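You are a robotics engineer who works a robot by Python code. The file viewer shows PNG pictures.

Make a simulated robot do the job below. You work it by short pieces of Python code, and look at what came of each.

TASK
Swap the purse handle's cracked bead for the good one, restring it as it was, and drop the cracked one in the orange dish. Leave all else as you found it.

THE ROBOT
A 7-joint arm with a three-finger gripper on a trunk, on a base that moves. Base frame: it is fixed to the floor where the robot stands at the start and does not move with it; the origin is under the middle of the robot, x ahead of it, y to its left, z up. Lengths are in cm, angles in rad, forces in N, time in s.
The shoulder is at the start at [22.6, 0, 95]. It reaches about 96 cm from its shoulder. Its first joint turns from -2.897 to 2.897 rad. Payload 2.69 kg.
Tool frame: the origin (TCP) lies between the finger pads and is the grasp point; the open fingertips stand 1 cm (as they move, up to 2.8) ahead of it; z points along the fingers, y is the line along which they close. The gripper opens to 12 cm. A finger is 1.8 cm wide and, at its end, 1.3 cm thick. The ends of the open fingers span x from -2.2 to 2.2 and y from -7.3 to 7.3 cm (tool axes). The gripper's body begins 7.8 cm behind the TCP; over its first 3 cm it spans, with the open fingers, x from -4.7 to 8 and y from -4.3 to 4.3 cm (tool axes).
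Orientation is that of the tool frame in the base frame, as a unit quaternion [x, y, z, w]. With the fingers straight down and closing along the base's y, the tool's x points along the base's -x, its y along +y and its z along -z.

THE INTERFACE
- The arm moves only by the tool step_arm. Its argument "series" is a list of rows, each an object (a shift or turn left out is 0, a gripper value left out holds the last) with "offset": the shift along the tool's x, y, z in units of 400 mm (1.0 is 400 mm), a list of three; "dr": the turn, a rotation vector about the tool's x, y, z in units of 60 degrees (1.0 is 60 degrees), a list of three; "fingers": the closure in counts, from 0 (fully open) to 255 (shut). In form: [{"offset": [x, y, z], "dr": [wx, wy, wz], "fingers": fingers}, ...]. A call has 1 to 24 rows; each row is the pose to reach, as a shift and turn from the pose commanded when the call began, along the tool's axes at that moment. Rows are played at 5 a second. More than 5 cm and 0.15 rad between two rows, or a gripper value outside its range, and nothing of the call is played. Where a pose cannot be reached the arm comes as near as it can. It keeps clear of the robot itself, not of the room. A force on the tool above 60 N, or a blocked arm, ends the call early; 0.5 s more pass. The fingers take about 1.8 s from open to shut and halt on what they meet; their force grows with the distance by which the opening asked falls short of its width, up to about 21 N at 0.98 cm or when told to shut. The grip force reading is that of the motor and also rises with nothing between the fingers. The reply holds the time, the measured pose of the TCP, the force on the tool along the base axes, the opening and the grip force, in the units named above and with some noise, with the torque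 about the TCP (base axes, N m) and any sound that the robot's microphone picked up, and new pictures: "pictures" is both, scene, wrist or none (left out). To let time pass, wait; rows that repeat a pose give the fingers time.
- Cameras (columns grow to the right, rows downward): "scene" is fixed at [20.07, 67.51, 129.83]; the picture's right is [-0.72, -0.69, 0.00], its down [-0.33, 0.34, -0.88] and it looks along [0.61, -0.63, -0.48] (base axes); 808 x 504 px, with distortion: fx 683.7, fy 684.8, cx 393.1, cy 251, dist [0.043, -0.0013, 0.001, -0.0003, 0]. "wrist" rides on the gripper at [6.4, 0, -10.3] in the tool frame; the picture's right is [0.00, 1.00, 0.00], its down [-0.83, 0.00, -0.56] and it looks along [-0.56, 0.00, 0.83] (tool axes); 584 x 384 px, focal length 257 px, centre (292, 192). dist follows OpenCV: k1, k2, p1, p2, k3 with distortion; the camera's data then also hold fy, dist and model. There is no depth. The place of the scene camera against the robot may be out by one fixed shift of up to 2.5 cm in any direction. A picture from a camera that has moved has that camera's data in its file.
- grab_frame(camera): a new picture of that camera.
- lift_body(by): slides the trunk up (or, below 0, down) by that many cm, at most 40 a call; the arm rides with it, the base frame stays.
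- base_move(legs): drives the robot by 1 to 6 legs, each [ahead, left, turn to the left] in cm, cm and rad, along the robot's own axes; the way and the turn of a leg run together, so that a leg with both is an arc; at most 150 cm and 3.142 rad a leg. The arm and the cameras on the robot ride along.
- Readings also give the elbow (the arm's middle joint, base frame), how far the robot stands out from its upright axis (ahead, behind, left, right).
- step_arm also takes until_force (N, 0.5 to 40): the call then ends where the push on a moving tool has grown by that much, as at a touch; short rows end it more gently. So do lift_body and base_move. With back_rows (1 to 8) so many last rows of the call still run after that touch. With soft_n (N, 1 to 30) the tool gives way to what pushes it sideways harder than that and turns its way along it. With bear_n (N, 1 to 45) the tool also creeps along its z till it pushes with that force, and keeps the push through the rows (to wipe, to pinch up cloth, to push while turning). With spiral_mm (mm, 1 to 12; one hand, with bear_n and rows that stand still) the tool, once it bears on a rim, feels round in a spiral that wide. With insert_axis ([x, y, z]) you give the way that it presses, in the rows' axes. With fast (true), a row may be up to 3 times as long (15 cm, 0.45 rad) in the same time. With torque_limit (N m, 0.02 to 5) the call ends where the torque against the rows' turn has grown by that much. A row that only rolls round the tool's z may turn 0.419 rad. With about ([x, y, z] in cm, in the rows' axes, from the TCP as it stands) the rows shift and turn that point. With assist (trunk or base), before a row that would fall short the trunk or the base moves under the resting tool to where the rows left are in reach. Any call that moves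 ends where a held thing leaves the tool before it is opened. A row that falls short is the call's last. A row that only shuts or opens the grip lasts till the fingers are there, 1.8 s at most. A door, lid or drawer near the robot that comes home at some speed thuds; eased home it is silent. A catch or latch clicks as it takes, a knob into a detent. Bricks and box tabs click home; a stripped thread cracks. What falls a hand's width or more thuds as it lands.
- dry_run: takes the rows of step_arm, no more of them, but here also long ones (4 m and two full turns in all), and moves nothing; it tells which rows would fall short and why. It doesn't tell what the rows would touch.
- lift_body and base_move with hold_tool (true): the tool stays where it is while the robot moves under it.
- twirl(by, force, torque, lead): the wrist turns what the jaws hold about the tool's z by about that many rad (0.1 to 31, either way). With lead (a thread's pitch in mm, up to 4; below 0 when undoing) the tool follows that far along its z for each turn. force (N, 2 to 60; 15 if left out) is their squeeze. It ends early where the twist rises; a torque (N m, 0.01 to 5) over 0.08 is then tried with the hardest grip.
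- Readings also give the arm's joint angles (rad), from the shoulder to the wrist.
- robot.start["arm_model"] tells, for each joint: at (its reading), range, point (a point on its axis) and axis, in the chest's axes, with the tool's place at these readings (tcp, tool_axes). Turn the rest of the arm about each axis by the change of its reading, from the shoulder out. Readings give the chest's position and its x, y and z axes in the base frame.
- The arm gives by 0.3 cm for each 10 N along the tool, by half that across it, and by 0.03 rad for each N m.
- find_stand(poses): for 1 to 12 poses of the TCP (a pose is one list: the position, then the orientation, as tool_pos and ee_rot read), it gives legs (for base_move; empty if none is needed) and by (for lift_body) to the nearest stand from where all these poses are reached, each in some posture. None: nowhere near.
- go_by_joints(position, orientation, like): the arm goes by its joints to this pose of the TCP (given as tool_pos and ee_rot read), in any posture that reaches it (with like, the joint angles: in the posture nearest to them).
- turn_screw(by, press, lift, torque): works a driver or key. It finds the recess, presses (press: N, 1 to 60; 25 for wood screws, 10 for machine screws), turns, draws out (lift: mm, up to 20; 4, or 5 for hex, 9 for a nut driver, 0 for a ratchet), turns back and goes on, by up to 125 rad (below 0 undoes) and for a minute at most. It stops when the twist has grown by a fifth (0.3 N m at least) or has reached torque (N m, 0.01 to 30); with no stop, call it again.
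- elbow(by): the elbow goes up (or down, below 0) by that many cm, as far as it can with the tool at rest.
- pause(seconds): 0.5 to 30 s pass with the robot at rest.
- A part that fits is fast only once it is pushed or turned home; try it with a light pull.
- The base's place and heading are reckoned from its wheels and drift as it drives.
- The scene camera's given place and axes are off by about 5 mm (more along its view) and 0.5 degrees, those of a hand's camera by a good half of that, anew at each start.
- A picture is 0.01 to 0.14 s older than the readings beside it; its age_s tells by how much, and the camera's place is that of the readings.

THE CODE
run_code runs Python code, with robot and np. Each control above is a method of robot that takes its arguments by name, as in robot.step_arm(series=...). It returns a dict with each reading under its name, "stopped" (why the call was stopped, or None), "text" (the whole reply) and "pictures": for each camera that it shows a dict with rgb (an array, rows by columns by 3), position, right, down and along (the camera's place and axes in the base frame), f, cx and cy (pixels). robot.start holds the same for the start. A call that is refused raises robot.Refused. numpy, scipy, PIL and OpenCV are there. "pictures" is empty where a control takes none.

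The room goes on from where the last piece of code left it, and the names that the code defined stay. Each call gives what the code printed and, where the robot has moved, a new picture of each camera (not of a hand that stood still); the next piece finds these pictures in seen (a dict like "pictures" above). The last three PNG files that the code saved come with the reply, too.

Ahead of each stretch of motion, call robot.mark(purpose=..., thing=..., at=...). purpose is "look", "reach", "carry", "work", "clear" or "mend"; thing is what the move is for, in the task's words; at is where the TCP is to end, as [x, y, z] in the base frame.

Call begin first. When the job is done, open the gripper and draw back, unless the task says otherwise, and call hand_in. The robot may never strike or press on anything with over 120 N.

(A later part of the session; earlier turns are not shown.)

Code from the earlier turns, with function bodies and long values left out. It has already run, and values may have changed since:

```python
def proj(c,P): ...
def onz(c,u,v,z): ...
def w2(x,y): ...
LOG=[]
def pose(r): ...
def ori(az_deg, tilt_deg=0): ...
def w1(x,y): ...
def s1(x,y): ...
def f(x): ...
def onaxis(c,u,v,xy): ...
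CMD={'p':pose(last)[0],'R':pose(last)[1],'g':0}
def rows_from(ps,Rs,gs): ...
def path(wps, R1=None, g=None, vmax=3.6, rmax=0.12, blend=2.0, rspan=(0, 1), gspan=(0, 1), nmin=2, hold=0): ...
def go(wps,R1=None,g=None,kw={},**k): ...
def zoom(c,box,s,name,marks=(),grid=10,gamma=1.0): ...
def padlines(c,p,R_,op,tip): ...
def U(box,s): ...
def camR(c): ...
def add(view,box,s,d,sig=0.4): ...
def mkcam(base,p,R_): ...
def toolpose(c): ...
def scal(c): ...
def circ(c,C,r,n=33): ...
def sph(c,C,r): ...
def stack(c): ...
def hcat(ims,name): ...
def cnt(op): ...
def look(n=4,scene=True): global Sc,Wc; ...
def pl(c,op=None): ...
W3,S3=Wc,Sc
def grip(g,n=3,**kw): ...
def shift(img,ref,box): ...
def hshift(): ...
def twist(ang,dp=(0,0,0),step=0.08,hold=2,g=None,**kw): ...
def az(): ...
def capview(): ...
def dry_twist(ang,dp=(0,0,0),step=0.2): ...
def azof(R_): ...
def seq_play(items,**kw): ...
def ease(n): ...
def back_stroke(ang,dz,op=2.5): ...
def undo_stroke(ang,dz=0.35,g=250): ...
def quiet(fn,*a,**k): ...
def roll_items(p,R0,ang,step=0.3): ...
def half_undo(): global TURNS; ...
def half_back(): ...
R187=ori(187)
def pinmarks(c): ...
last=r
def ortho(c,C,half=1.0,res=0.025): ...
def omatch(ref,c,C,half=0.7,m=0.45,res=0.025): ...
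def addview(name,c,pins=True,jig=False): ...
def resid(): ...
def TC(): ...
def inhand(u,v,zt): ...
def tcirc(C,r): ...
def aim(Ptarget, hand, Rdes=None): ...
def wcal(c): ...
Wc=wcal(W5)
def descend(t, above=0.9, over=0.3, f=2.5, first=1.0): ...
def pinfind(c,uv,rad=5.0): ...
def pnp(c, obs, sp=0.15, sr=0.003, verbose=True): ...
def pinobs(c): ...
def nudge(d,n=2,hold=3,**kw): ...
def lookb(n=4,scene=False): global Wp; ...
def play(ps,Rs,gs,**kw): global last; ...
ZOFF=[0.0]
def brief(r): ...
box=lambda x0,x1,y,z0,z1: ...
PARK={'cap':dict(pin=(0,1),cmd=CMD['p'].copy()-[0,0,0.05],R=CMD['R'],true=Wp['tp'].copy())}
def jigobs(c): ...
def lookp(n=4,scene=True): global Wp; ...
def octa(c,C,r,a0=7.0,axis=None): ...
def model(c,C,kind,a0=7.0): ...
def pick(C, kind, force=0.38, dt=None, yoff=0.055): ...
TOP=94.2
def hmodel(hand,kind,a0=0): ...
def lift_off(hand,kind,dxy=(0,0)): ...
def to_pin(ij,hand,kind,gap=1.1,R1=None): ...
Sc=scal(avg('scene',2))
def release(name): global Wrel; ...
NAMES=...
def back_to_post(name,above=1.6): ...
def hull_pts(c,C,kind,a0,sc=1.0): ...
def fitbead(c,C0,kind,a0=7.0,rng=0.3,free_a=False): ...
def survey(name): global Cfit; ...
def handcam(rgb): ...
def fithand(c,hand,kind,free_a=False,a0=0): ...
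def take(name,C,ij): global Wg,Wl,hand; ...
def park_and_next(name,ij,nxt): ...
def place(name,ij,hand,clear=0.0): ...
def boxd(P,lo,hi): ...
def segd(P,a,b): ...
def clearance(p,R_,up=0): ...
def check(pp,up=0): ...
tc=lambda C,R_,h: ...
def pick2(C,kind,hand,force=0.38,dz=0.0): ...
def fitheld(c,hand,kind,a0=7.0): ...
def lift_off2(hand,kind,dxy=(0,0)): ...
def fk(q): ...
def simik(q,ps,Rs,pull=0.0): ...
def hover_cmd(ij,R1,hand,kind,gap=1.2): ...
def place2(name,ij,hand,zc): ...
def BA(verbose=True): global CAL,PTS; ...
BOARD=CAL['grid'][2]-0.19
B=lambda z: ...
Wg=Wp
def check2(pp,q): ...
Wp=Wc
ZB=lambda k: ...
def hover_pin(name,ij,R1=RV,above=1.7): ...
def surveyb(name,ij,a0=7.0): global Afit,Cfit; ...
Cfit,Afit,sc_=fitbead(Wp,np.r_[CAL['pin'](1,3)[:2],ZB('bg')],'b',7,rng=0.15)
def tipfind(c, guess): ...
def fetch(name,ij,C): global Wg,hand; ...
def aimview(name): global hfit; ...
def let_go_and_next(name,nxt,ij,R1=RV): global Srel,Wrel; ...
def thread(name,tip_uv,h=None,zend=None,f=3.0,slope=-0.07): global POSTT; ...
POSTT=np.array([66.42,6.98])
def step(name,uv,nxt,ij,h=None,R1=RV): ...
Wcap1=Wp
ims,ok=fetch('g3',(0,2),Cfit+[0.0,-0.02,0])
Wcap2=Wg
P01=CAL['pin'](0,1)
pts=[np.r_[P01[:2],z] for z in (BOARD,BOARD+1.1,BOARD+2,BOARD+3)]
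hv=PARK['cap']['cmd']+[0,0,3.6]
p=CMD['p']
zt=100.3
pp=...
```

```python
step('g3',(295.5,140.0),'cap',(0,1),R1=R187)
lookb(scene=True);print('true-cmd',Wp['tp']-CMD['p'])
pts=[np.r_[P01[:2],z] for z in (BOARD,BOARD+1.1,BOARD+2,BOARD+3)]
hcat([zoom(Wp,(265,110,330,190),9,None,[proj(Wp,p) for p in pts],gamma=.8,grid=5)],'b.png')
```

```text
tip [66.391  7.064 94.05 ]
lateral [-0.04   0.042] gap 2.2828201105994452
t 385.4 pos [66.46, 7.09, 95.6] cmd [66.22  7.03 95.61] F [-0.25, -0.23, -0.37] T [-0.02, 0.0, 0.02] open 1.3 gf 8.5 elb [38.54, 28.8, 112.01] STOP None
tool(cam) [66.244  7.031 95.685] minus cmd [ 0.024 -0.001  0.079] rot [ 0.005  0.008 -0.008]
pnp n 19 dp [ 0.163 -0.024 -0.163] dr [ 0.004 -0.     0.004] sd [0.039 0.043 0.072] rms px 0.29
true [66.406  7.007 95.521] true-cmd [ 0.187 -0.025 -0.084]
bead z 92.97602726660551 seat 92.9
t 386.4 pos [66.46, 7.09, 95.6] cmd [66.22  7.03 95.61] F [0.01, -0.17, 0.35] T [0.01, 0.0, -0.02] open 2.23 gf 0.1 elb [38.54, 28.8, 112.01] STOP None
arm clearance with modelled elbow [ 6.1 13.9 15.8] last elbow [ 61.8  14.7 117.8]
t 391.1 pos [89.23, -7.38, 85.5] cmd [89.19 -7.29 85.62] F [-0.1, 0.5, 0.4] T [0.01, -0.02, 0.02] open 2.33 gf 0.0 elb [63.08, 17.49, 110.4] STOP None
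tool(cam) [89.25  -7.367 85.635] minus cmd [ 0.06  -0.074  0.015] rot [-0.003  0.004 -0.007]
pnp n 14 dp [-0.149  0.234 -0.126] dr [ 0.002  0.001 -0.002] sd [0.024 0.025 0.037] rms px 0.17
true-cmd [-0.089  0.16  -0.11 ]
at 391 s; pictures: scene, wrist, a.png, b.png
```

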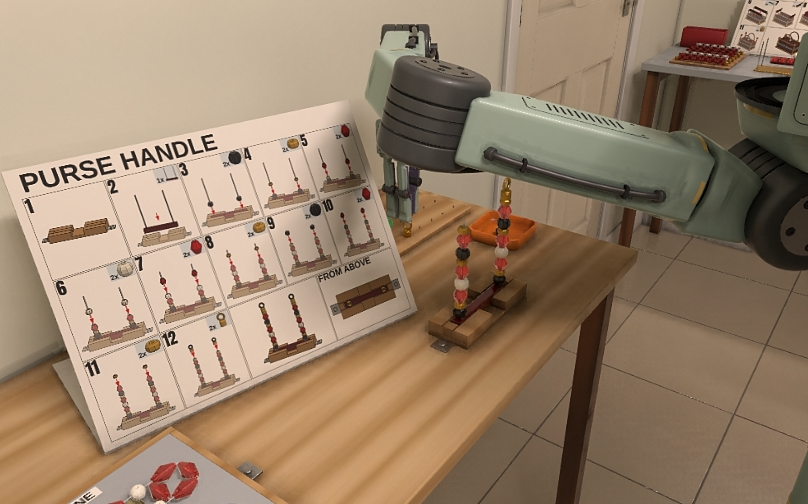

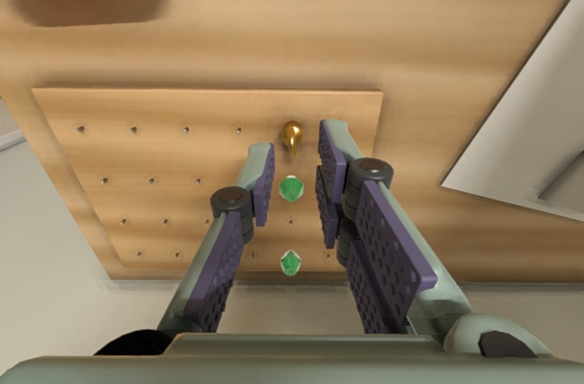

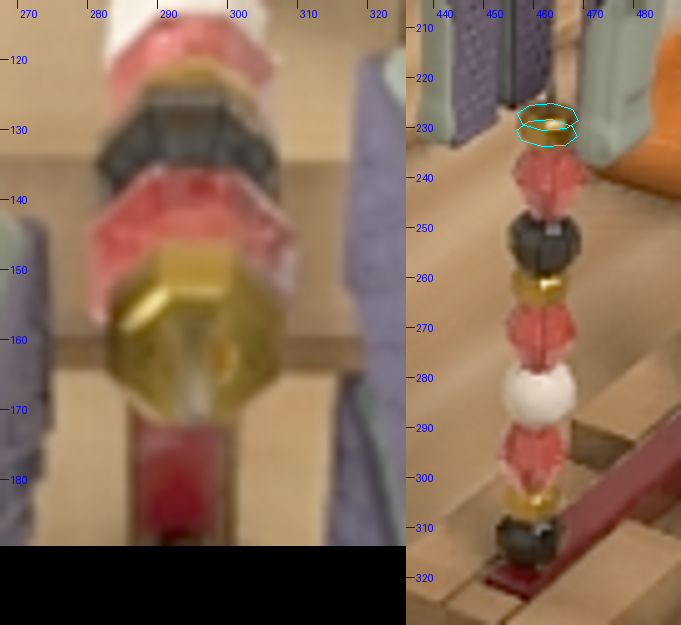

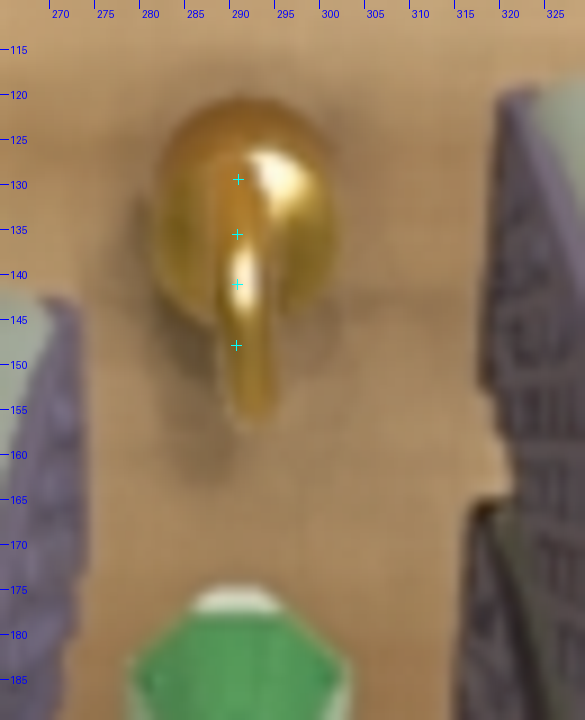

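```python
Wcap3=Wp
Cc=onz(Wp,291.8,135.6,BOARD+1.08);print('cap top centre',Cc, 'from side view',onz(Wcap2,298.4,94.5,BOARD+1.08),onz(Wcap1,296.3,90.0,BOARD+1.08))
h0=np.array([0,0.045,1.97])
t=CMD['p']+(Cc-(Wp['tp']+Wp['tR'].apply(h0)));p0=CMD['p'].copy();print('move',t-p0,t)
t[1]-=0.04
robot.mark(purpose='reach',thing=NAMES['cap'],at=list(t))
n=6
it=[(np.r_[p0[:2]+(t[:2]-p0[:2])*min(1,(i+1)/2),p0[2]+(t[2]-p0[2])*s],CMD['R'],None) for i,s in enumerate(ease(n))]
it+=[(t,CMD['R'],None),(t,CMD['R'],248),(t,CMD['R'],None),(t,CMD['R'],None)]
r=seq_play(it)
lookb();Wcap4=Wp
hz=Wp['tR'].inv().apply(Cc-Wp['tp']);print('cap top centre in hand',hz)
def ring(W,h,rad,n=40):
    return [proj(W,W['tp']+W['tR'].apply(np.array(h)+[rad*np.cos(a),rad*np.sin(a),0])) for a in np.linspace(0,2*np.pi,n)]
hcat([zoom(Wp,(268,125,326,215),9,None,[np.array(ring(Wp,hz,0.65)),np.array(ring(Wp,hz+[0,0,1.08],0.65))],gamma=.8,grid=5)],'a.png')
```

```text
cap top centre [88.877 -7.366 79.946] from side view [88.89  -7.347 79.946] [88.905 -7.341 79.946]
move [-0.209 -0.275 -3.594] [88.981 -7.568 82.026]
t 393.8 pos [88.96, -7.71, 81.98] cmd [88.98 -7.61 82.03] F [-0.07, -0.02, -0.33] T [-0.03, 0.0, 0.05] open 1.29 gf 19.8 elb [63.48, 17.49, 108.72] STOP None
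tool(cam) [88.942 -7.609 82.058] minus cmd [-0.039 -0.001  0.032] rot [-0.005  0.004 -0.008]
pnp n 12 dp [-0.099  0.195 -0.17 ] dr [0.002 0.001 0.001] sd [0.023 0.02  0.038] rms px 0.17
cap top centre in hand [-0.051  0.049  1.942]
at 394 s; pictures: scene, wrist, a.png
```

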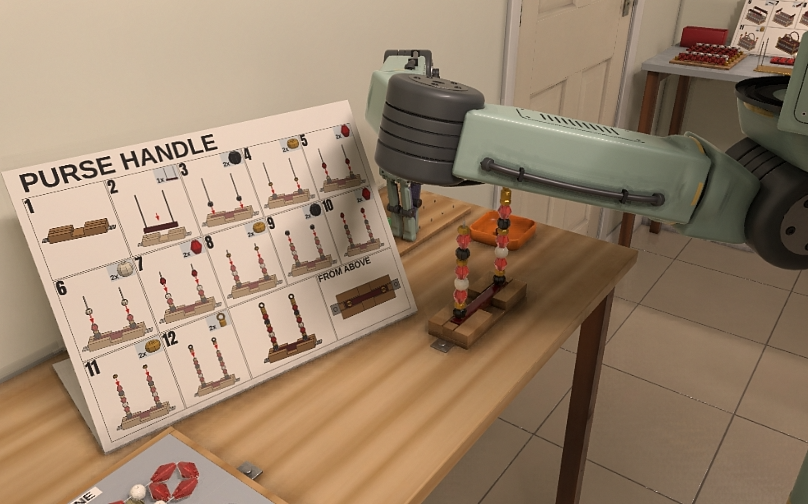

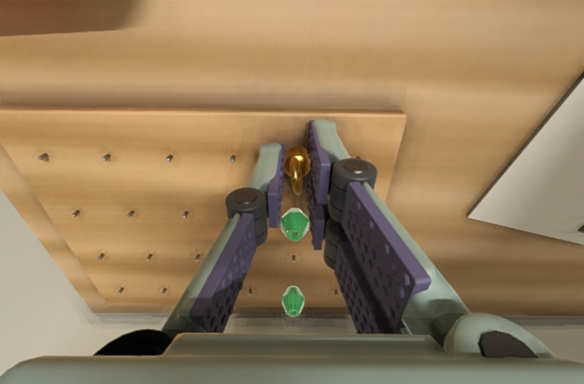

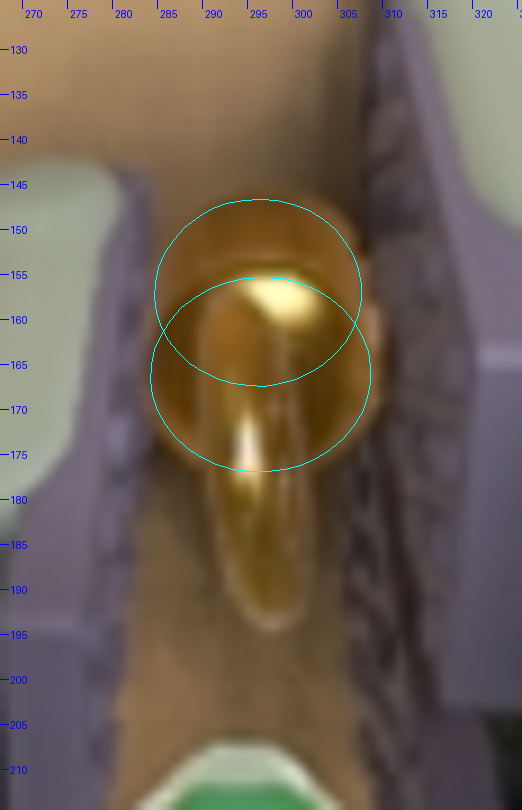

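```python
hcap=np.array([-0.03,0.06,1.94]);R277=ori(277)
hv=np.r_[POSTT,TOP+2.2+1.08]-R277.apply(hcap)-np.array([-0.03,0.1,0])
print(POSTT,hv)
p=CMD['p']
pp=path([p+[0,0,10],[79,-1.5,hv[2]+1.5],hv+[0,0,1.8],hv],R277,blend=[5,6,0.9],vmax=3.7,rmax=0.135,rspan=(0.12,0.88),hold=1)
print(len(pp[0]));c=check2(pp,last['joint angles']);c=check(pp)
print(robot.dry_run(series=rows_from(*pp))['text']);print(last['joint angles'])
print([ (np.round(l[0]['p'],2),round(l[1]['t'],1),l[1]['joint angles'][6]) for l in LOG if 96<l[0]['p'][2]<97.5 and l[1]['t']<140][-30:])
```

```text
[66.388  7.054] [66.481  6.932 99.42 ]
22
arm clearance with modelled elbow [ 3.7 10.2  9.6] last elbow [ 34.6  23.9 122.2]
rows 22 min clearance card/far/near [3.1 4.1 6.4] at rows [ 0 14  0]
every row is in reach
[-0.82, 1.778, 1.656, 1.716, -1.77, -1.459, -0.984]
[(array([66.22,  6.97, 96.27]), 10.2, 0.693), (array([66.22,  6.97, 96.27]), 11.6, 0.693), (array([66.22,  6.97, 97.17]), 13.3, 0.693), (array([66.22,  6.97, 96.25]), 14.9, 0.695), (array([66.23,  6.95, 96.25]), 16.8, 0.332), (array([66.23,  6.95, 96.7 ]), 18.2, 0.333), (array([66.41,  6.97, 96.68]), 23.4, 0.892), (array([66.43,  6.95, 96.61]), 27.7, 1.333), (array([66.47,  6.99, 96.63]), 29.6, 1.103), (array([66.33,  6.78, 96.63]), 31.6, 0.339), (array([66.44,  6.84, 96.53]), 36.7, -2.36), (array([66.44,  6.84, 96.33]), 37.6, -2.361), (array([66.44,  6.84, 96.33]), 40.5, 1.229), (array([66.44,  6.84, 96.33]), 41.2, 1.229), (array([66.44,  6.84, 96.78]), 45.1, -2.403), (array([66.44,  6.84, 96.31]), 45.8, -2.405), (array([66.44,  6.84, 96.31]), 48.4, 0.689), (array([66.44,  6.84, 96.73]), 52.1, -2.379), (array([66.44,  6.84, 96.33]), 55.4, 0.703), (array([66.44,  6.84, 96.75]), 59.1, -2.398), (array([66.44,  6.84, 96.36]), 62.4, 0.703), (array([66.44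,  6.84, 96.78]), 66.1, -2.395), (array([66.44,  6.84, 96.38]), 69.4, 0.7), (array([66.44,  6.84, 96.8 ]), 73.1, -2.402), (array([66.44,  6.84, 96.41]), 76.4, 0.712), (array([66.44,  6.84, 96.83]), 80.1, -2.384), (array([66.44,  6.84, 96.43]), 83.3, 0.695), (array([66.44,  6.84, 96.85]), 87.1, -2.403), (array([66.44,  6.84, 96.45]), 90.4, 0.714), (array([66.44,  6.84, 96.87]), 94.1, -2.384)]
at 394 s; pictures: scene, wrist
```

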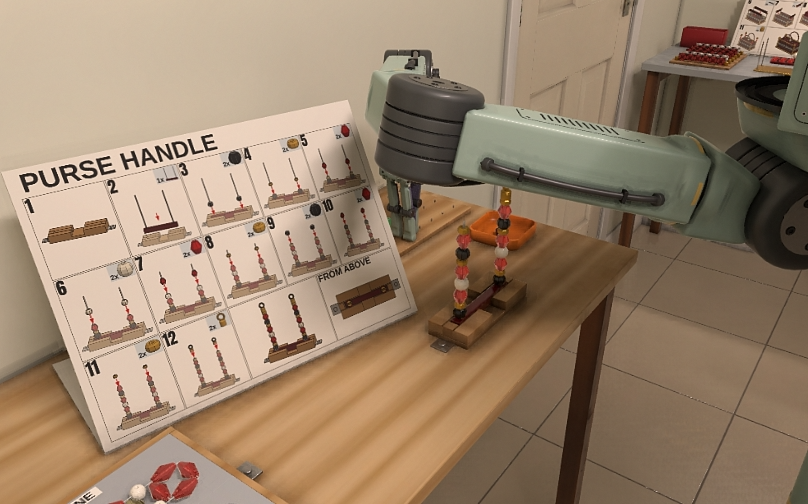

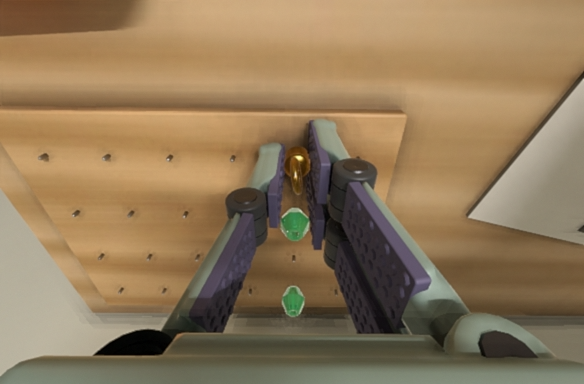

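```python
robot.mark(purpose='carry',thing=NAMES['cap'],at=[float(hv[0]),float(hv[1]),96.6])
r=play(*pp)
try:
    lookp()
except Exception as e:
    print('pnp fail',e);look();Wp=Wc
T=np.r_[POSTT,TOP-0.15];print('tip predicted px',proj(Wp,T),'scene',proj(Sc,T))
hcat([zoom(Wp,(276,112,316,200),10,None,[np.array(ring(Wp,hcap,0.65)),np.array(ring(Wp,hcap+[0,0,1.08],0.65)),proj(Wp,T)],gamma=.8,grid=5),zoom(Sc,(448,180,480,245),13,None,[proj(Sc,T),proj(Sc,Wp['tp']+Wp['tR'].apply(hcap+[0,0,1.08]))],gamma=.8,grid=5)],'a.png')
```

```text
t 398.6 pos [66.67, 6.93, 99.4] cmd [66.48  6.93 99.42] F [0.2, -0.7, 0.8] T [0.01, 0.0, 0.02] open 1.29 gf 19.1 elb [37.93, 27.63, 114.62] STOP None
tool(cam) [66.728  6.895 99.502] minus cmd [ 0.247 -0.036  0.082] rot [ 0.005  0.003 -0.008]
pnp n 2 dp [-0.085  0.041  0.028] dr [ 0.     0.001 -0.001] sd [0.065 0.06  0.111] rms px 0.24
true [66.643  6.936 99.53 ] true-cmd [0.162 0.004 0.11 ]
tip predicted px [298.326 141.12 ] scene [463.182 221.029]
at 399 s; pictures: scene, wrist, a.png
```

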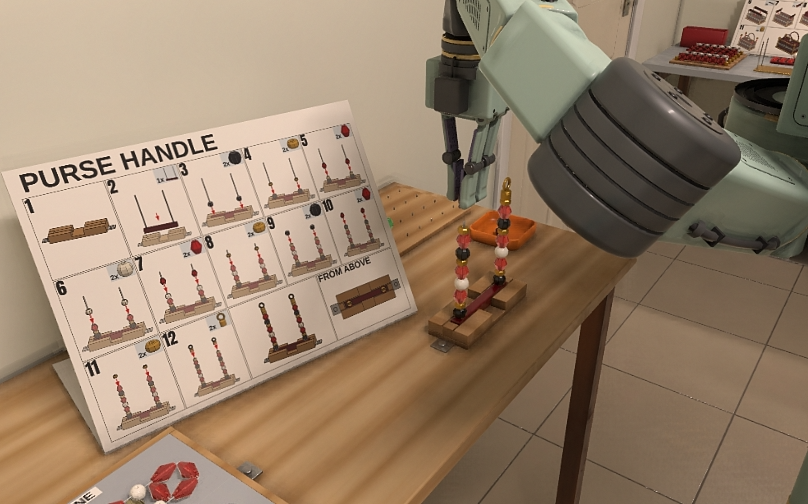

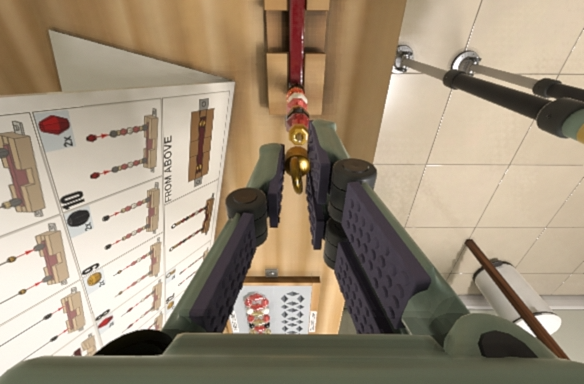

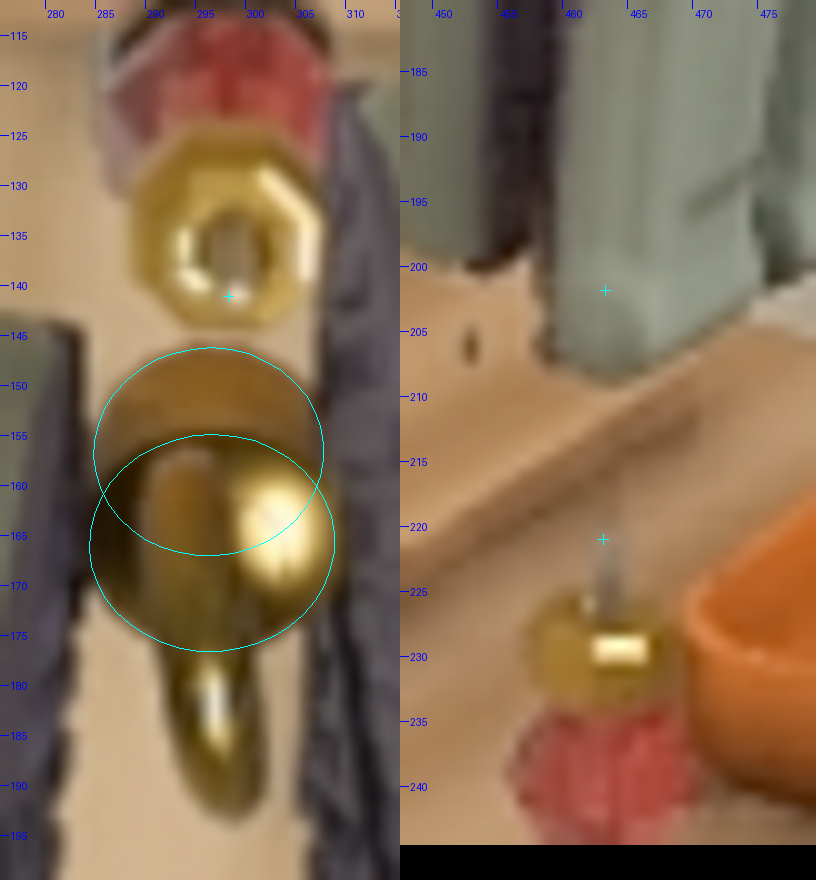

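```python
for zt in (5.3,5.4,5.48):
    q=inhand(298.6,140.1,zt);print(zt,q,'move',CMD['R'].apply(np.r_[(q-hcap)[:2],0]), 'with true tilt',(Wp['tR'].apply(q-hcap-[0,0,1.08]))[:2])
print('cap',inhand(296.8,165.7,1.94),inhand(296.8,156.0,3.02))
hcat([zoom(Wp,(286,122,312,150),24,None,gamma=.9,grid=2)],'a.png')
```

```text
5.3 [0.03  0.234 5.3  ] move [-0.165 -0.081  0.   ] with true tilt [-0.174 -0.068]
5.4 [-0.012  0.237  5.4  ] move [-0.173 -0.04   0.   ] with true tilt [-0.182 -0.026]
5.48 [-0.045  0.239  5.48 ] move [-0.18  -0.007  0.   ] with true tilt [-0.189  0.007]
cap [-0.006  0.065  1.94 ] [0.03  0.082 3.02 ]
at 399 s; pictures: a.png
```

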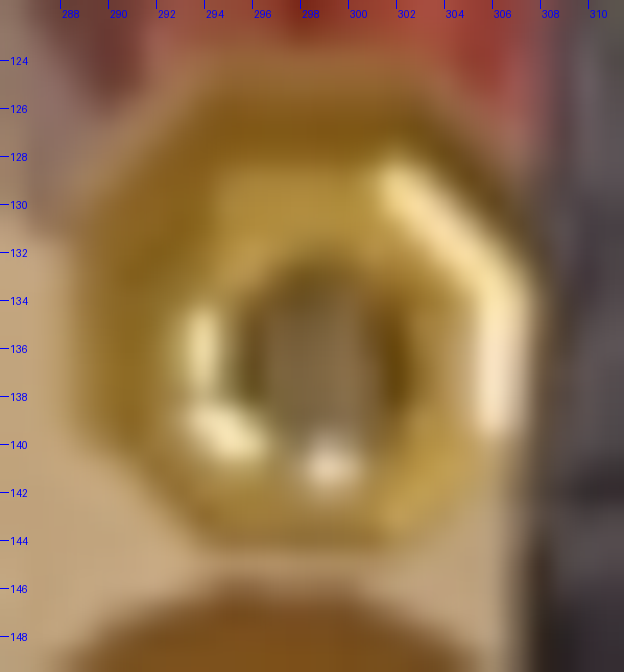

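```python
p0=CMD['p'].copy();d=np.array([-0.19,-0.03])
zs=[99.0,98.3,97.7,97.4,97.15,96.95,96.8,96.68,96.58,96.5]
it=[(np.r_[p0[:2]+d*min(1,(i+1)/2),z],R277,None) for i,z in enumerate(zs)];it+=[it[-1]]*3
ZOFF[0]=0.0
r=seq_play(it,until_force=2.5)
look();hshift()
T=np.r_[POSTT,TOP-0.15]
hcat([zoom(Wc,(272,112,322,200),8,None,gamma=.8,grid=5),zoom(Sc,(440,190,490,260),10,None,gamma=.8,grid=5)],'a.png')
```

```text
t 401.5 pos [66.46, 6.88, 96.59] cmd [66.29  6.9  96.5 ] F [0.38, 0.22, -0.97] T [0.02, -0.03, -0.06] open 1.25 gf 18.2 elb [38.12, 28.02, 113.3] STOP None
tool(cam) [66.589  6.894 96.683] minus cmd [ 0.298 -0.008  0.183] rot [ 0.003  0.002 -0.009]
near white px [0.25 0.25] 0.98 far white px [0.125 0.125] 0.99 (7 px per cm up)
at 402 s; pictures: scene, wrist, a.png
```

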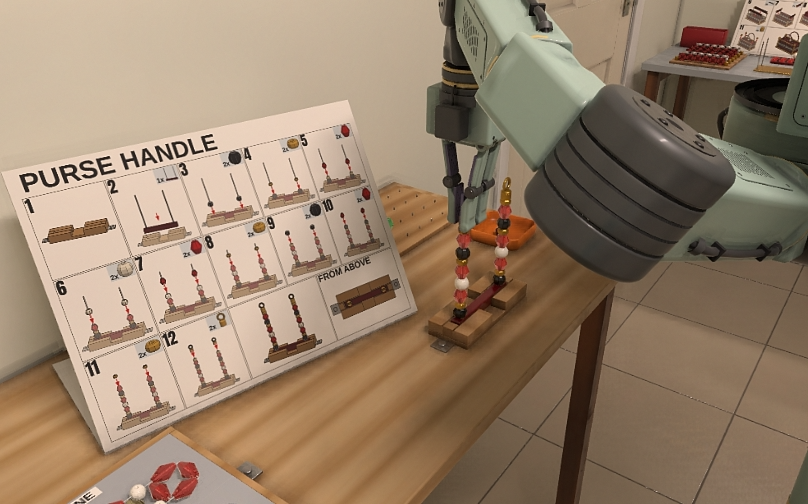

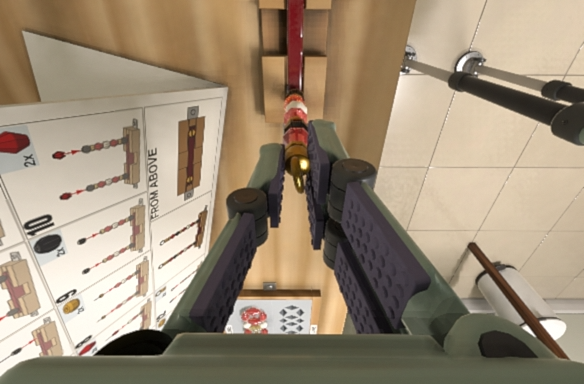

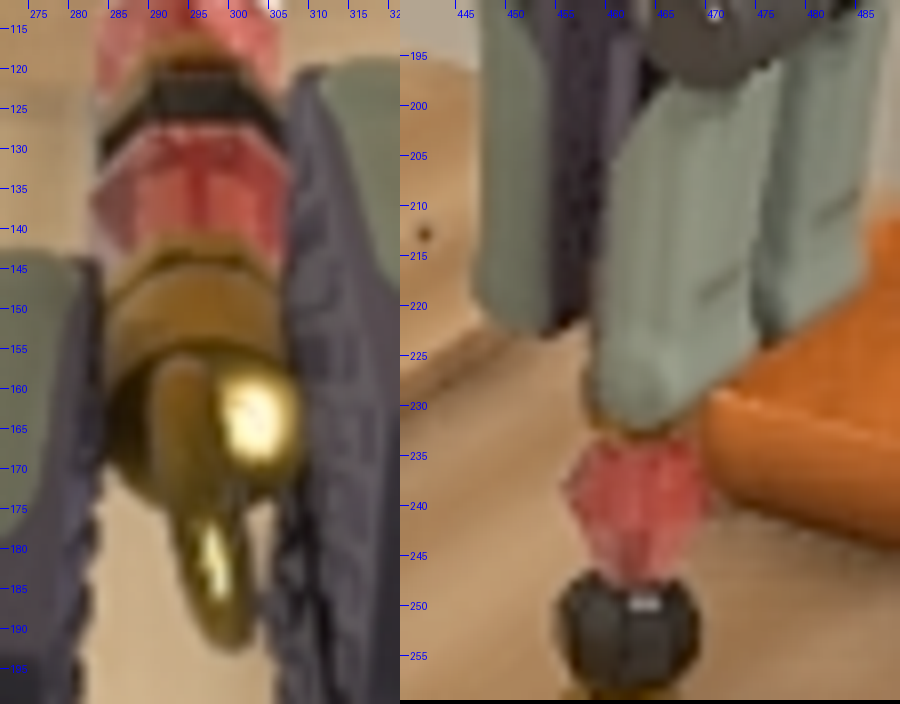

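```python
robot.mark(purpose='work',thing=NAMES['cap'],at=[66.4,7.0,96.4])
ON=0
p=CMD['p']+[0,0,-0.08];R0=CMD['R']
it=[(p,R0,None)]+roll_items(p,R0,-np.pi*0.9999);it+=[it[-1]]*2
print(len(it),np.diff([0]+[(R0.inv()*i[1]).magnitude() for i in it]).max())
r=seq_play(it,torque_limit=0.12);ON+=0.5
lookp();hshift()
hcat([zoom(Wc,(272,112,322,200),8,None,gamma=.8,grid=5),zoom(Sc,(440,190,490,260),10,None,gamma=.8,grid=5)],'a.png')
```

```text
14 0.3663106565512213
t 404.4 pos [66.42, 6.85, 96.54] cmd [66.29  6.9  96.42] F [-0.1, 1.05, 3.67] T [-0.02, 0.03, -0.01] open 1.25 gf 18.2 elb [39.12, 29.18, 111.51] STOP None
tool(cam) [66.466  6.839 96.457] minus cmd [ 0.175 -0.063  0.037] rot [ 0.005  0.005 -0.011]
pnp n 20 dp [-0.004  0.061 -0.003] dr [0.002 0.002 0.002] sd [0.039 0.041 0.065] rms px 0.28
true [66.462  6.9   96.454] true-cmd [ 0.171 -0.002  0.034]
near white px [0. 0.] 0.98 far white px [0.    0.125] 0.99 (7 px per cm up)
at 404 s; pictures: scene, wrist, a.png
```

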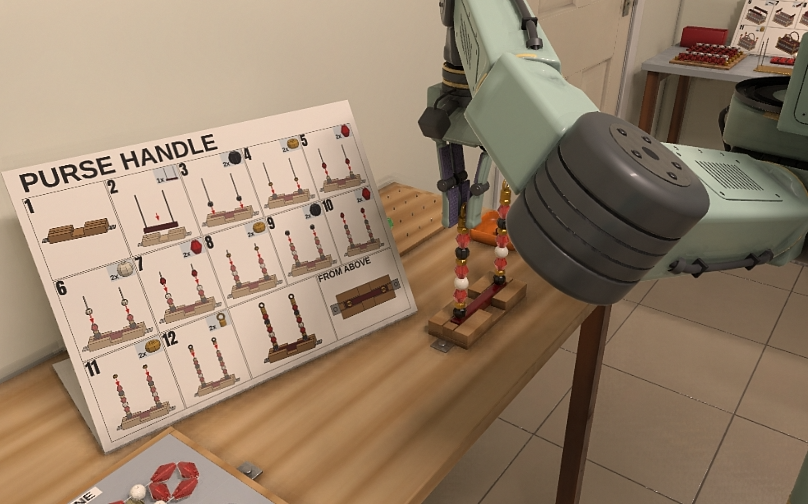

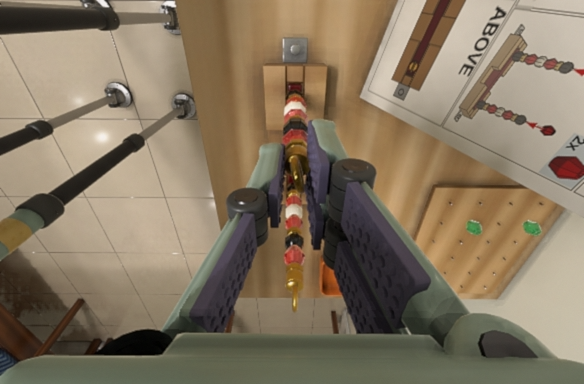

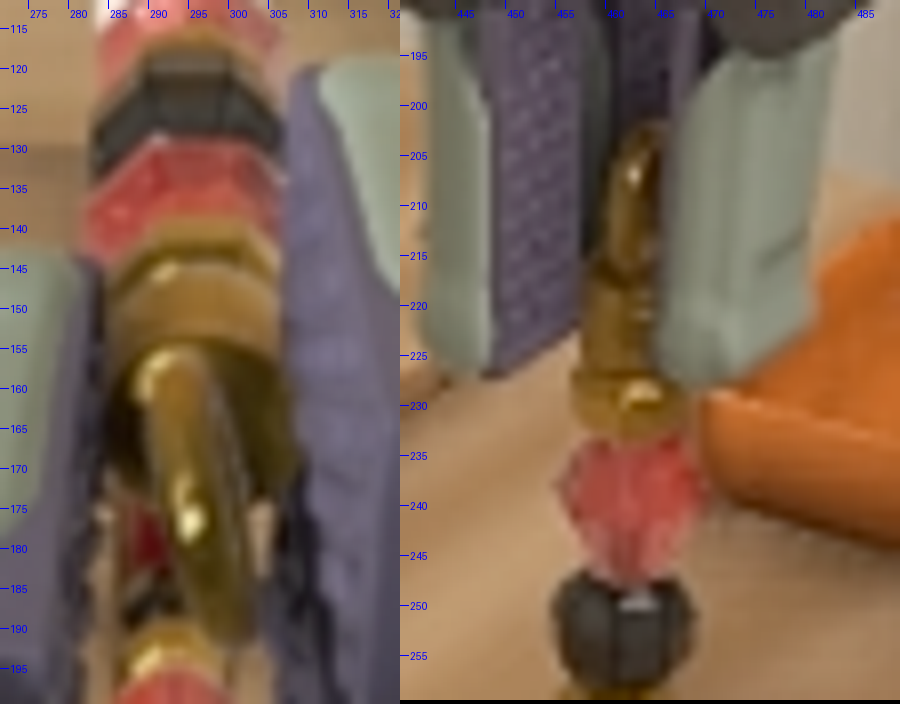

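```python
def capz(S=None):
    S=Sc if S is None else S
    return shift(S,S3,(460,200,467,216))
print('cap vs start',capz())
Son=[Sc]
def half_on(tl=0.12,push=0.03,ang=np.pi*0.9999):
    global ON
    p=CMD['p'].copy();R0=CMD['R']
    it=[(p,R0,cnt(2.45))]+roll_items(p,R0,np.pi*0.9999);R1=it[-1][1]
    quiet(seq_play,it+[(p,R1,None),(p,R1,248)])
    p=p-[0,0,push]
    it=[(p,R1,None)]+roll_items(p,R1,-ang);it+=[it[-1]]*2
    r=seq_play(it,torque_limit=tl);ON+=0.5
    return r
r=half_on()
look();hshift();print('cap vs start',capz());Son.append(Sc)
hcat([zoom(Wc,(272,112,322,200),8,None,gamma=.8,grid=5),zoom(Sc,(445,190,480,245),10,None,gamma=.8,grid=5),zoom(S3,(445,190,480,245),10,None,gamma=.8,grid=5)],'a.png')
```

```text
cap vs start (array([9.75, 3.  ]), 0.45)
t 411.3 pos [66.44, 6.97, 96.36] cmd [66.29  6.9  96.39] F [-0.04, -0.28, 0.45] T [0.03, 0.0, -0.03] open 1.25 gf 17.4 elb [38.39, 28.46, 112.22] STOP None
tool(cam) [66.403  7.077 96.51 ] minus cmd [0.112 0.176 0.12 ] rot [ 0.004  0.004 -0.009]
near white px [-0.125  0.125] 0.98 far white px [0.    0.125] 0.99 (7 px per cm up)
cap vs start (array([9.5  , 3.875]), 0.43)
at 411 s; pictures: scene, wrist, a.png
```

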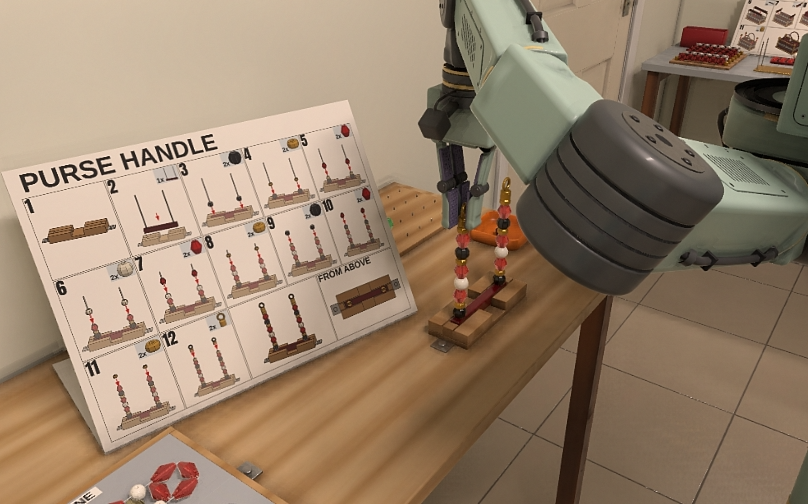

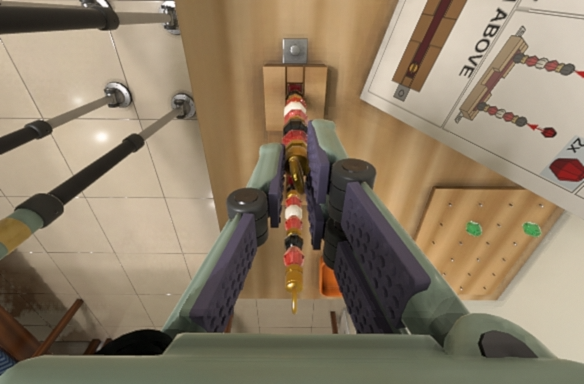

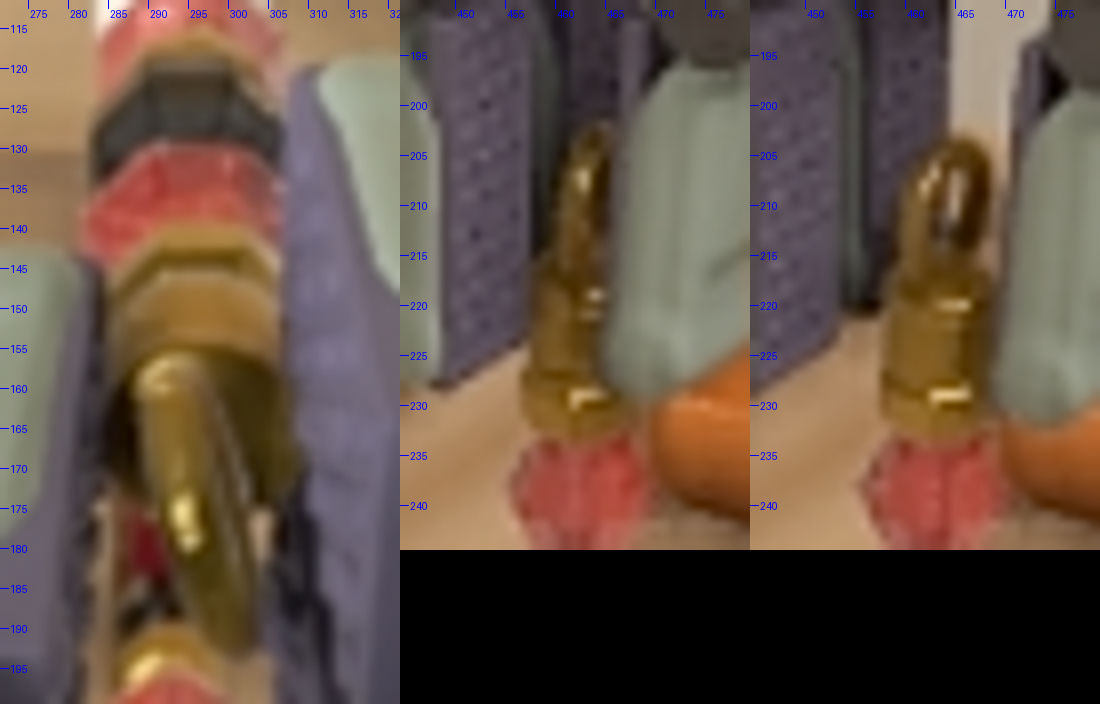

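```python
def half_on(back,fwd=None,tl=0.12,push=0.025):
    global ON
    fwd=back if fwd is None else fwd
    p=CMD['p'].copy();R0=CMD['R']
    it=[(p,R0,cnt(2.45))]+roll_items(p,R0,np.radians(back));R1=it[-1][1]
    r=quiet(seq_play,it+[(p,R1,None),(p,R1,248)])
    if r['stopped']: print('back stopped',r['stopped']);return r
    print('regrip open',r['opening'],'F',r['force'],'j7',r['joint angles'][6])
    p=p-[0,0,push]
    it=[(p,R1,None)]+roll_items(p,R1,-np.radians(fwd));it+=[it[-1]]*2
    r=seq_play(it,torque_limit=tl);ON+=fwd/360
    return r
print(robot.start['arm_model']['joints'][6] if isinstance(robot.start['arm_model'],dict) and 'joints' in robot.start['arm_model'] else robot.start['arm_model'])
```

```text
{'at': [-1.77029, 1.93505, 0.80425, 2.02615, -2.30261, -2.00992, -0.57491], 'range': [[-2.86234, 2.86234], [-1.15192, 2.16421], [-2.56563, 2.56563], [0.03491, 2.56563], [-2.86234, 2.86234], [-2.00713, 2.00713], [-3.00197, 3.00197]], 'point': [[10.0, 0.0, 10.0], [10.0, 0.0, 0.0], [8.0, 9.89, 3.85], [6.0, 32.62, 15.11], [15.33, 29.7, 22.15], [33.93, 17.65, 32.56], [33.93, 17.65, 25.56]], 'axis': [[0.0, 0.0, -1.0], [0.9802, 0.1981, 0.0], [-0.1851, 0.9159, 0.3562], [0.629, 0.3889, -0.6731], [0.7595, -0.4921, 0.4254], [-0.5437, -0.8393, -0.0003], [0.0003, 0.0001, -1.0]], 'slides': [False, False, False, False, False, False, False], 'tcp': [33.94, 17.66, 9.02], 'tool_axes': [[-1.0, -0.0001, -0.0003], [-0.0001, 1.0, 0.0001], [0.0003, 0.0001, -1.0]]}
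at 411 s; pictures: none, as the robot has not moved
```

```python
def rows_from(ps,Rs,gs):
    p0,R0=CMD['p'],CMD['R'];out=[];prev=np.zeros(3)
    for p,R_,g_ in zip(ps,Rs,gs):
        v=(R0.inv()*R_).as_rotvec();a=np.linalg.norm(v)
        if a>1e-6:
            v2=v*(a-2*np.pi)/a
            if np.linalg.norm(v2-prev)<np.linalg.norm(v-prev): v=v2
        prev=v
        d={'offset':[float(x) for x in R0.inv().apply(p-p0)/40],'dr':[float(x) for x in v/np.radians(60)]}
        if g_ is not None:d['fingers']=int(round(g_))
        out.append(d)
    return out
ims=[]
for back in (194,186):
    r=half_on(back)
    look();hshift();Son.append(Sc)
    ims+=[zoom(Wc,(276,132,318,200),7,None,gamma=.8,grid=10),zoom(Sc,(450,195,475,240),11,None,gamma=.8,grid=5)]
    if r['stopped']:break
print(ON);hcat(ims,'a.png')
```

```text
regrip open 1.28 F [-0.2, -0.2, 0.5] j7 -2.621
t 418.6 pos [66.36, 6.99, 96.38] cmd [66.29  6.9  96.36] F [0.2, -0.83, 0.55] T [0.05, 0.02, 0.01] open 1.23 gf 18.4 elb [38.33, 28.44, 112.21] STOP None
tool(cam) [66.35   7.192 96.425] minus cmd [0.059 0.29  0.06 ] rot [ 0.005  0.002 -0.002]
near white px [0.   0.25] 0.98 far white px [0. 0.] 1.0 (7 px per cm up)
regrip open 1.23 F [0.0, 0.1, -0.3] j7 -2.473
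t 425.5 pos [66.42, 6.92, 96.4] cmd [66.29  6.9  96.34] F [0.01, -0.26, -0.24] T [-0.05, 0.0, 0.02] open 1.23 gf 17.6 elb [39.23, 28.59, 111.3] STOP None
tool(cam) [66.311  7.05  96.468] minus cmd [0.02  0.149 0.128] rot [ 0.005  0.004 -0.008]
near white px [0.    0.125] 0.98 far white px [0.125 0.25 ] 0.99 (7 px per cm up)
2.0555555555555554
at 426 s; pictures: scene, wrist, a.png
```

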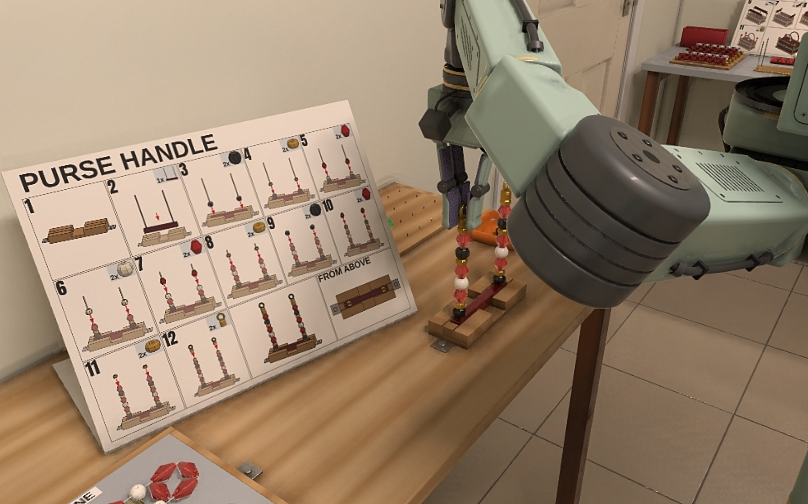

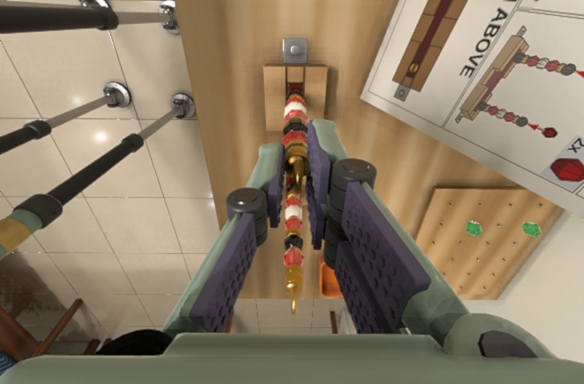

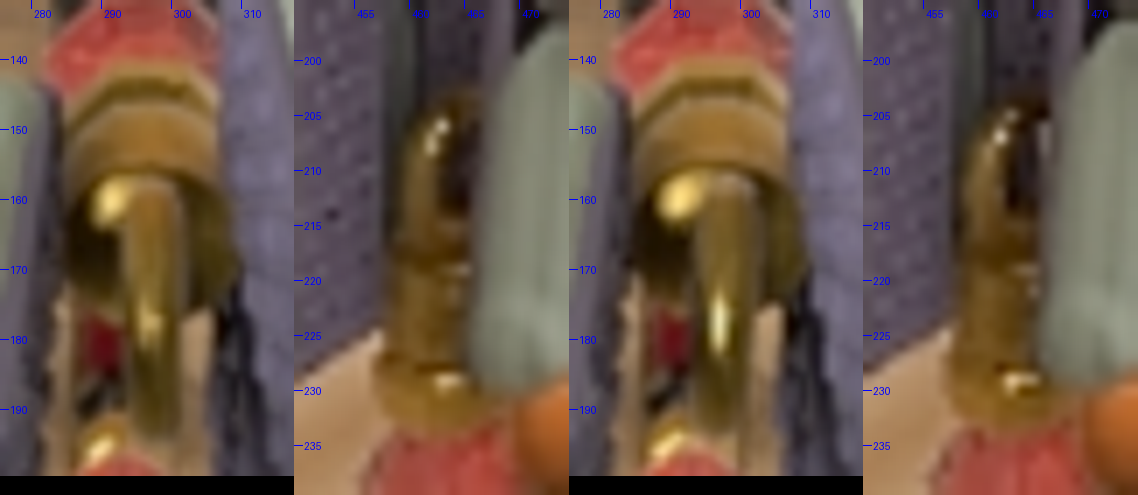

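```python
ims=[]
for k in range(3):
    r=half_on(181.5,tl=0.11)
    look();hshift();Son.append(Sc)
    ims+=[zoom(Wc,(280,132,314,200),6,None,gamma=.8,grid=10),zoom(Sc,(454,195,472,240),9,None,gamma=.8,grid=5)]
    if r['stopped'] or abs(r['torque'][2])>0.09:break
print(ON);hcat(ims,'a.png')
```

```text
regrip open 1.23 F [0.1, 0.5, 0.7] j7 -2.395
t 432.7 pos [66.39, 6.99, 96.27] cmd [66.29  6.9  96.31] F [-0.48, 0.29, 0.86] T [0.01, -0.04, 0.01] open 1.23 gf 16.0 elb [38.78, 28.64, 111.97] STOP None
tool(cam) [66.316  7.127 96.397] minus cmd [0.025 0.225 0.082] rot [ 0.006  0.003 -0.011]
near white px [-0.125  0.   ] 0.98 far white px [0.125 0.125] 0.99 (7 px per cm up)
regrip open 1.28 F [-0.3, 0.0, -0.3] j7 -2.416
t 439.7 pos [66.55, 7.03, 96.23] cmd [66.29  6.9  96.29] F [0.34, -0.01, 0.08] T [0.0, 0.04, 0.0] open 1.26 gf 16.2 elb [38.73, 28.79, 112.02] STOP None
tool(cam) [66.327  6.885 96.331] minus cmd [ 0.036 -0.017  0.041] rot [ 0.002  0.005 -0.011]
near white px [-0.25  0.  ] 0.98 far white px [0.125 0.125] 0.99 (7 px per cm up)
regrip open 1.29 F [0.4, 0.3, 0.3] j7 -2.414
t 446.6 pos [66.42, 6.91, 96.34] cmd [66.29  6.9  96.26] F [-0.21, 0.48, 0.18] T [0.02, 0.02, -0.02] open 1.23 gf 16.5 elb [38.74, 28.63, 112.4] STOP None
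tool(cam) [66.238  7.008 96.312] minus cmd [-0.053  0.106  0.047] rot [ 0.004  0.003 -0.006]
near white px [-0.125  0.   ] 0.98 far white px [0.125 0.125] 0.99 (7 px per cm up)
3.5680555555555546
at 447 s; pictures: scene, wrist, a.png
```

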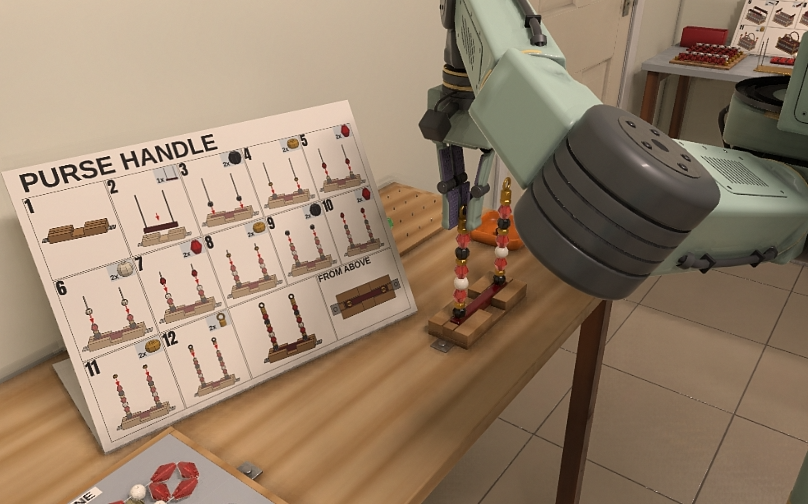

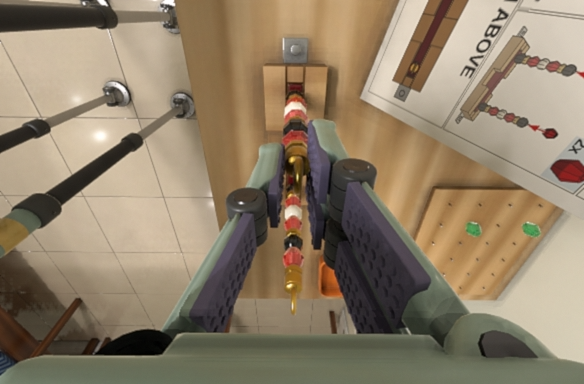

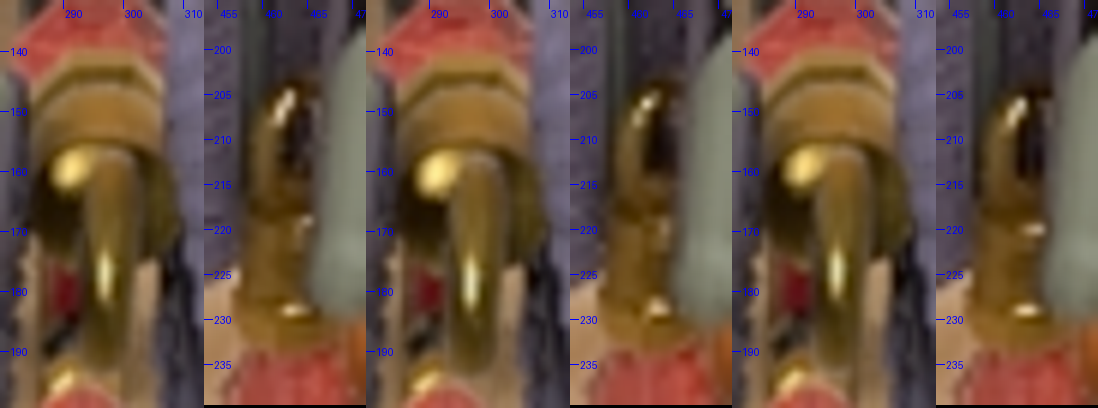

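```python
def half_on(back,fwd=None,tl=0.10,push=0.025,step=0.16):
    global ON
    fwd=back if fwd is None else fwd
    p=CMD['p'].copy();R0=CMD['R']
    it=[(p,R0,cnt(2.45))]+roll_items(p,R0,np.radians(back));R1=it[-1][1]
    r=quiet(seq_play,it+[(p,R1,None),(p,R1,248)])
    if r['stopped']: print('back stopped',r['stopped']);return r
    print('regrip open',r['opening'],'F',r['force'],'j7',r['joint angles'][6])
    p=p-[0,0,push]
    it=[(p,R1,None)]+roll_items(p,R1,-np.radians(fwd),step);it+=[it[-1]]*2
    r=seq_play(it,torque_limit=tl);ON+=fwd/360
    return r
r=half_on(180)
look();hshift();Son.append(Sc);print('az',az());print(r['text'])
hcat([zoom(Wc,(272,112,322,200),8,None,gamma=.8,grid=5),zoom(Sc,(445,190,480,245),10,None,gamma=.8,grid=5),zoom(S3,(445,190,480,245),10,None,gamma=.8,grid=5)],'a.png')
```

```text
regrip open 1.29 F [-0.3, 0.2, 0.0] j7 -2.388
t 457.0 pos [66.35, 6.8, 96.14] cmd [66.29  6.9  96.24] F [-0.05, 0.25, -0.29] T [-0.02, 0.02, -0.01] open 1.24 gf 16.8 elb [38.53, 28.54, 111.75] STOP None
tool(cam) [66.338  7.141 96.407] minus cmd [0.047 0.24  0.167] rot [ 0.004  0.007 -0.005]
near white px [-0.125  0.125] 0.98 far white px [0.125 0.25 ] 0.99 (7 px per cm up)
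az 96.71887447724825
t: 457.0
tool_pos: [66.35, 6.8, 96.14]
ee_rot: [0.663, 0.748, 0.0, -0.004]
force: [0.2, 0.6, 0.1]
mean force: [-0.05, 0.25, -0.29]
torque: [-0.02, 0.02, -0.01]
opening: 1.24
gripper_force: 16.8
joint angles: [-1.602, 1.819, 1.117, 2.26, -2.056, -1.749, 0.698]
elbow: [38.53, 28.54, 111.75]
joints allow a turn about the tool's z of: [2.443, -0.698]
trunk travel left (down, up): [-59.3, 2.0]
robot x, y, heading: [14.17, -6.1, 0.009]
stands out: [57.5, 30.6, 42.1, 30.6]
chest position: [26.85, -6.01, 101.71]
chest axes: [[1.0, 0.0056, 0.0], [-0.0056, 1.0, 0.0], [0.0, 0.0, 1.0]]
at 457 s; pictures: scene, wrist, a.png
```

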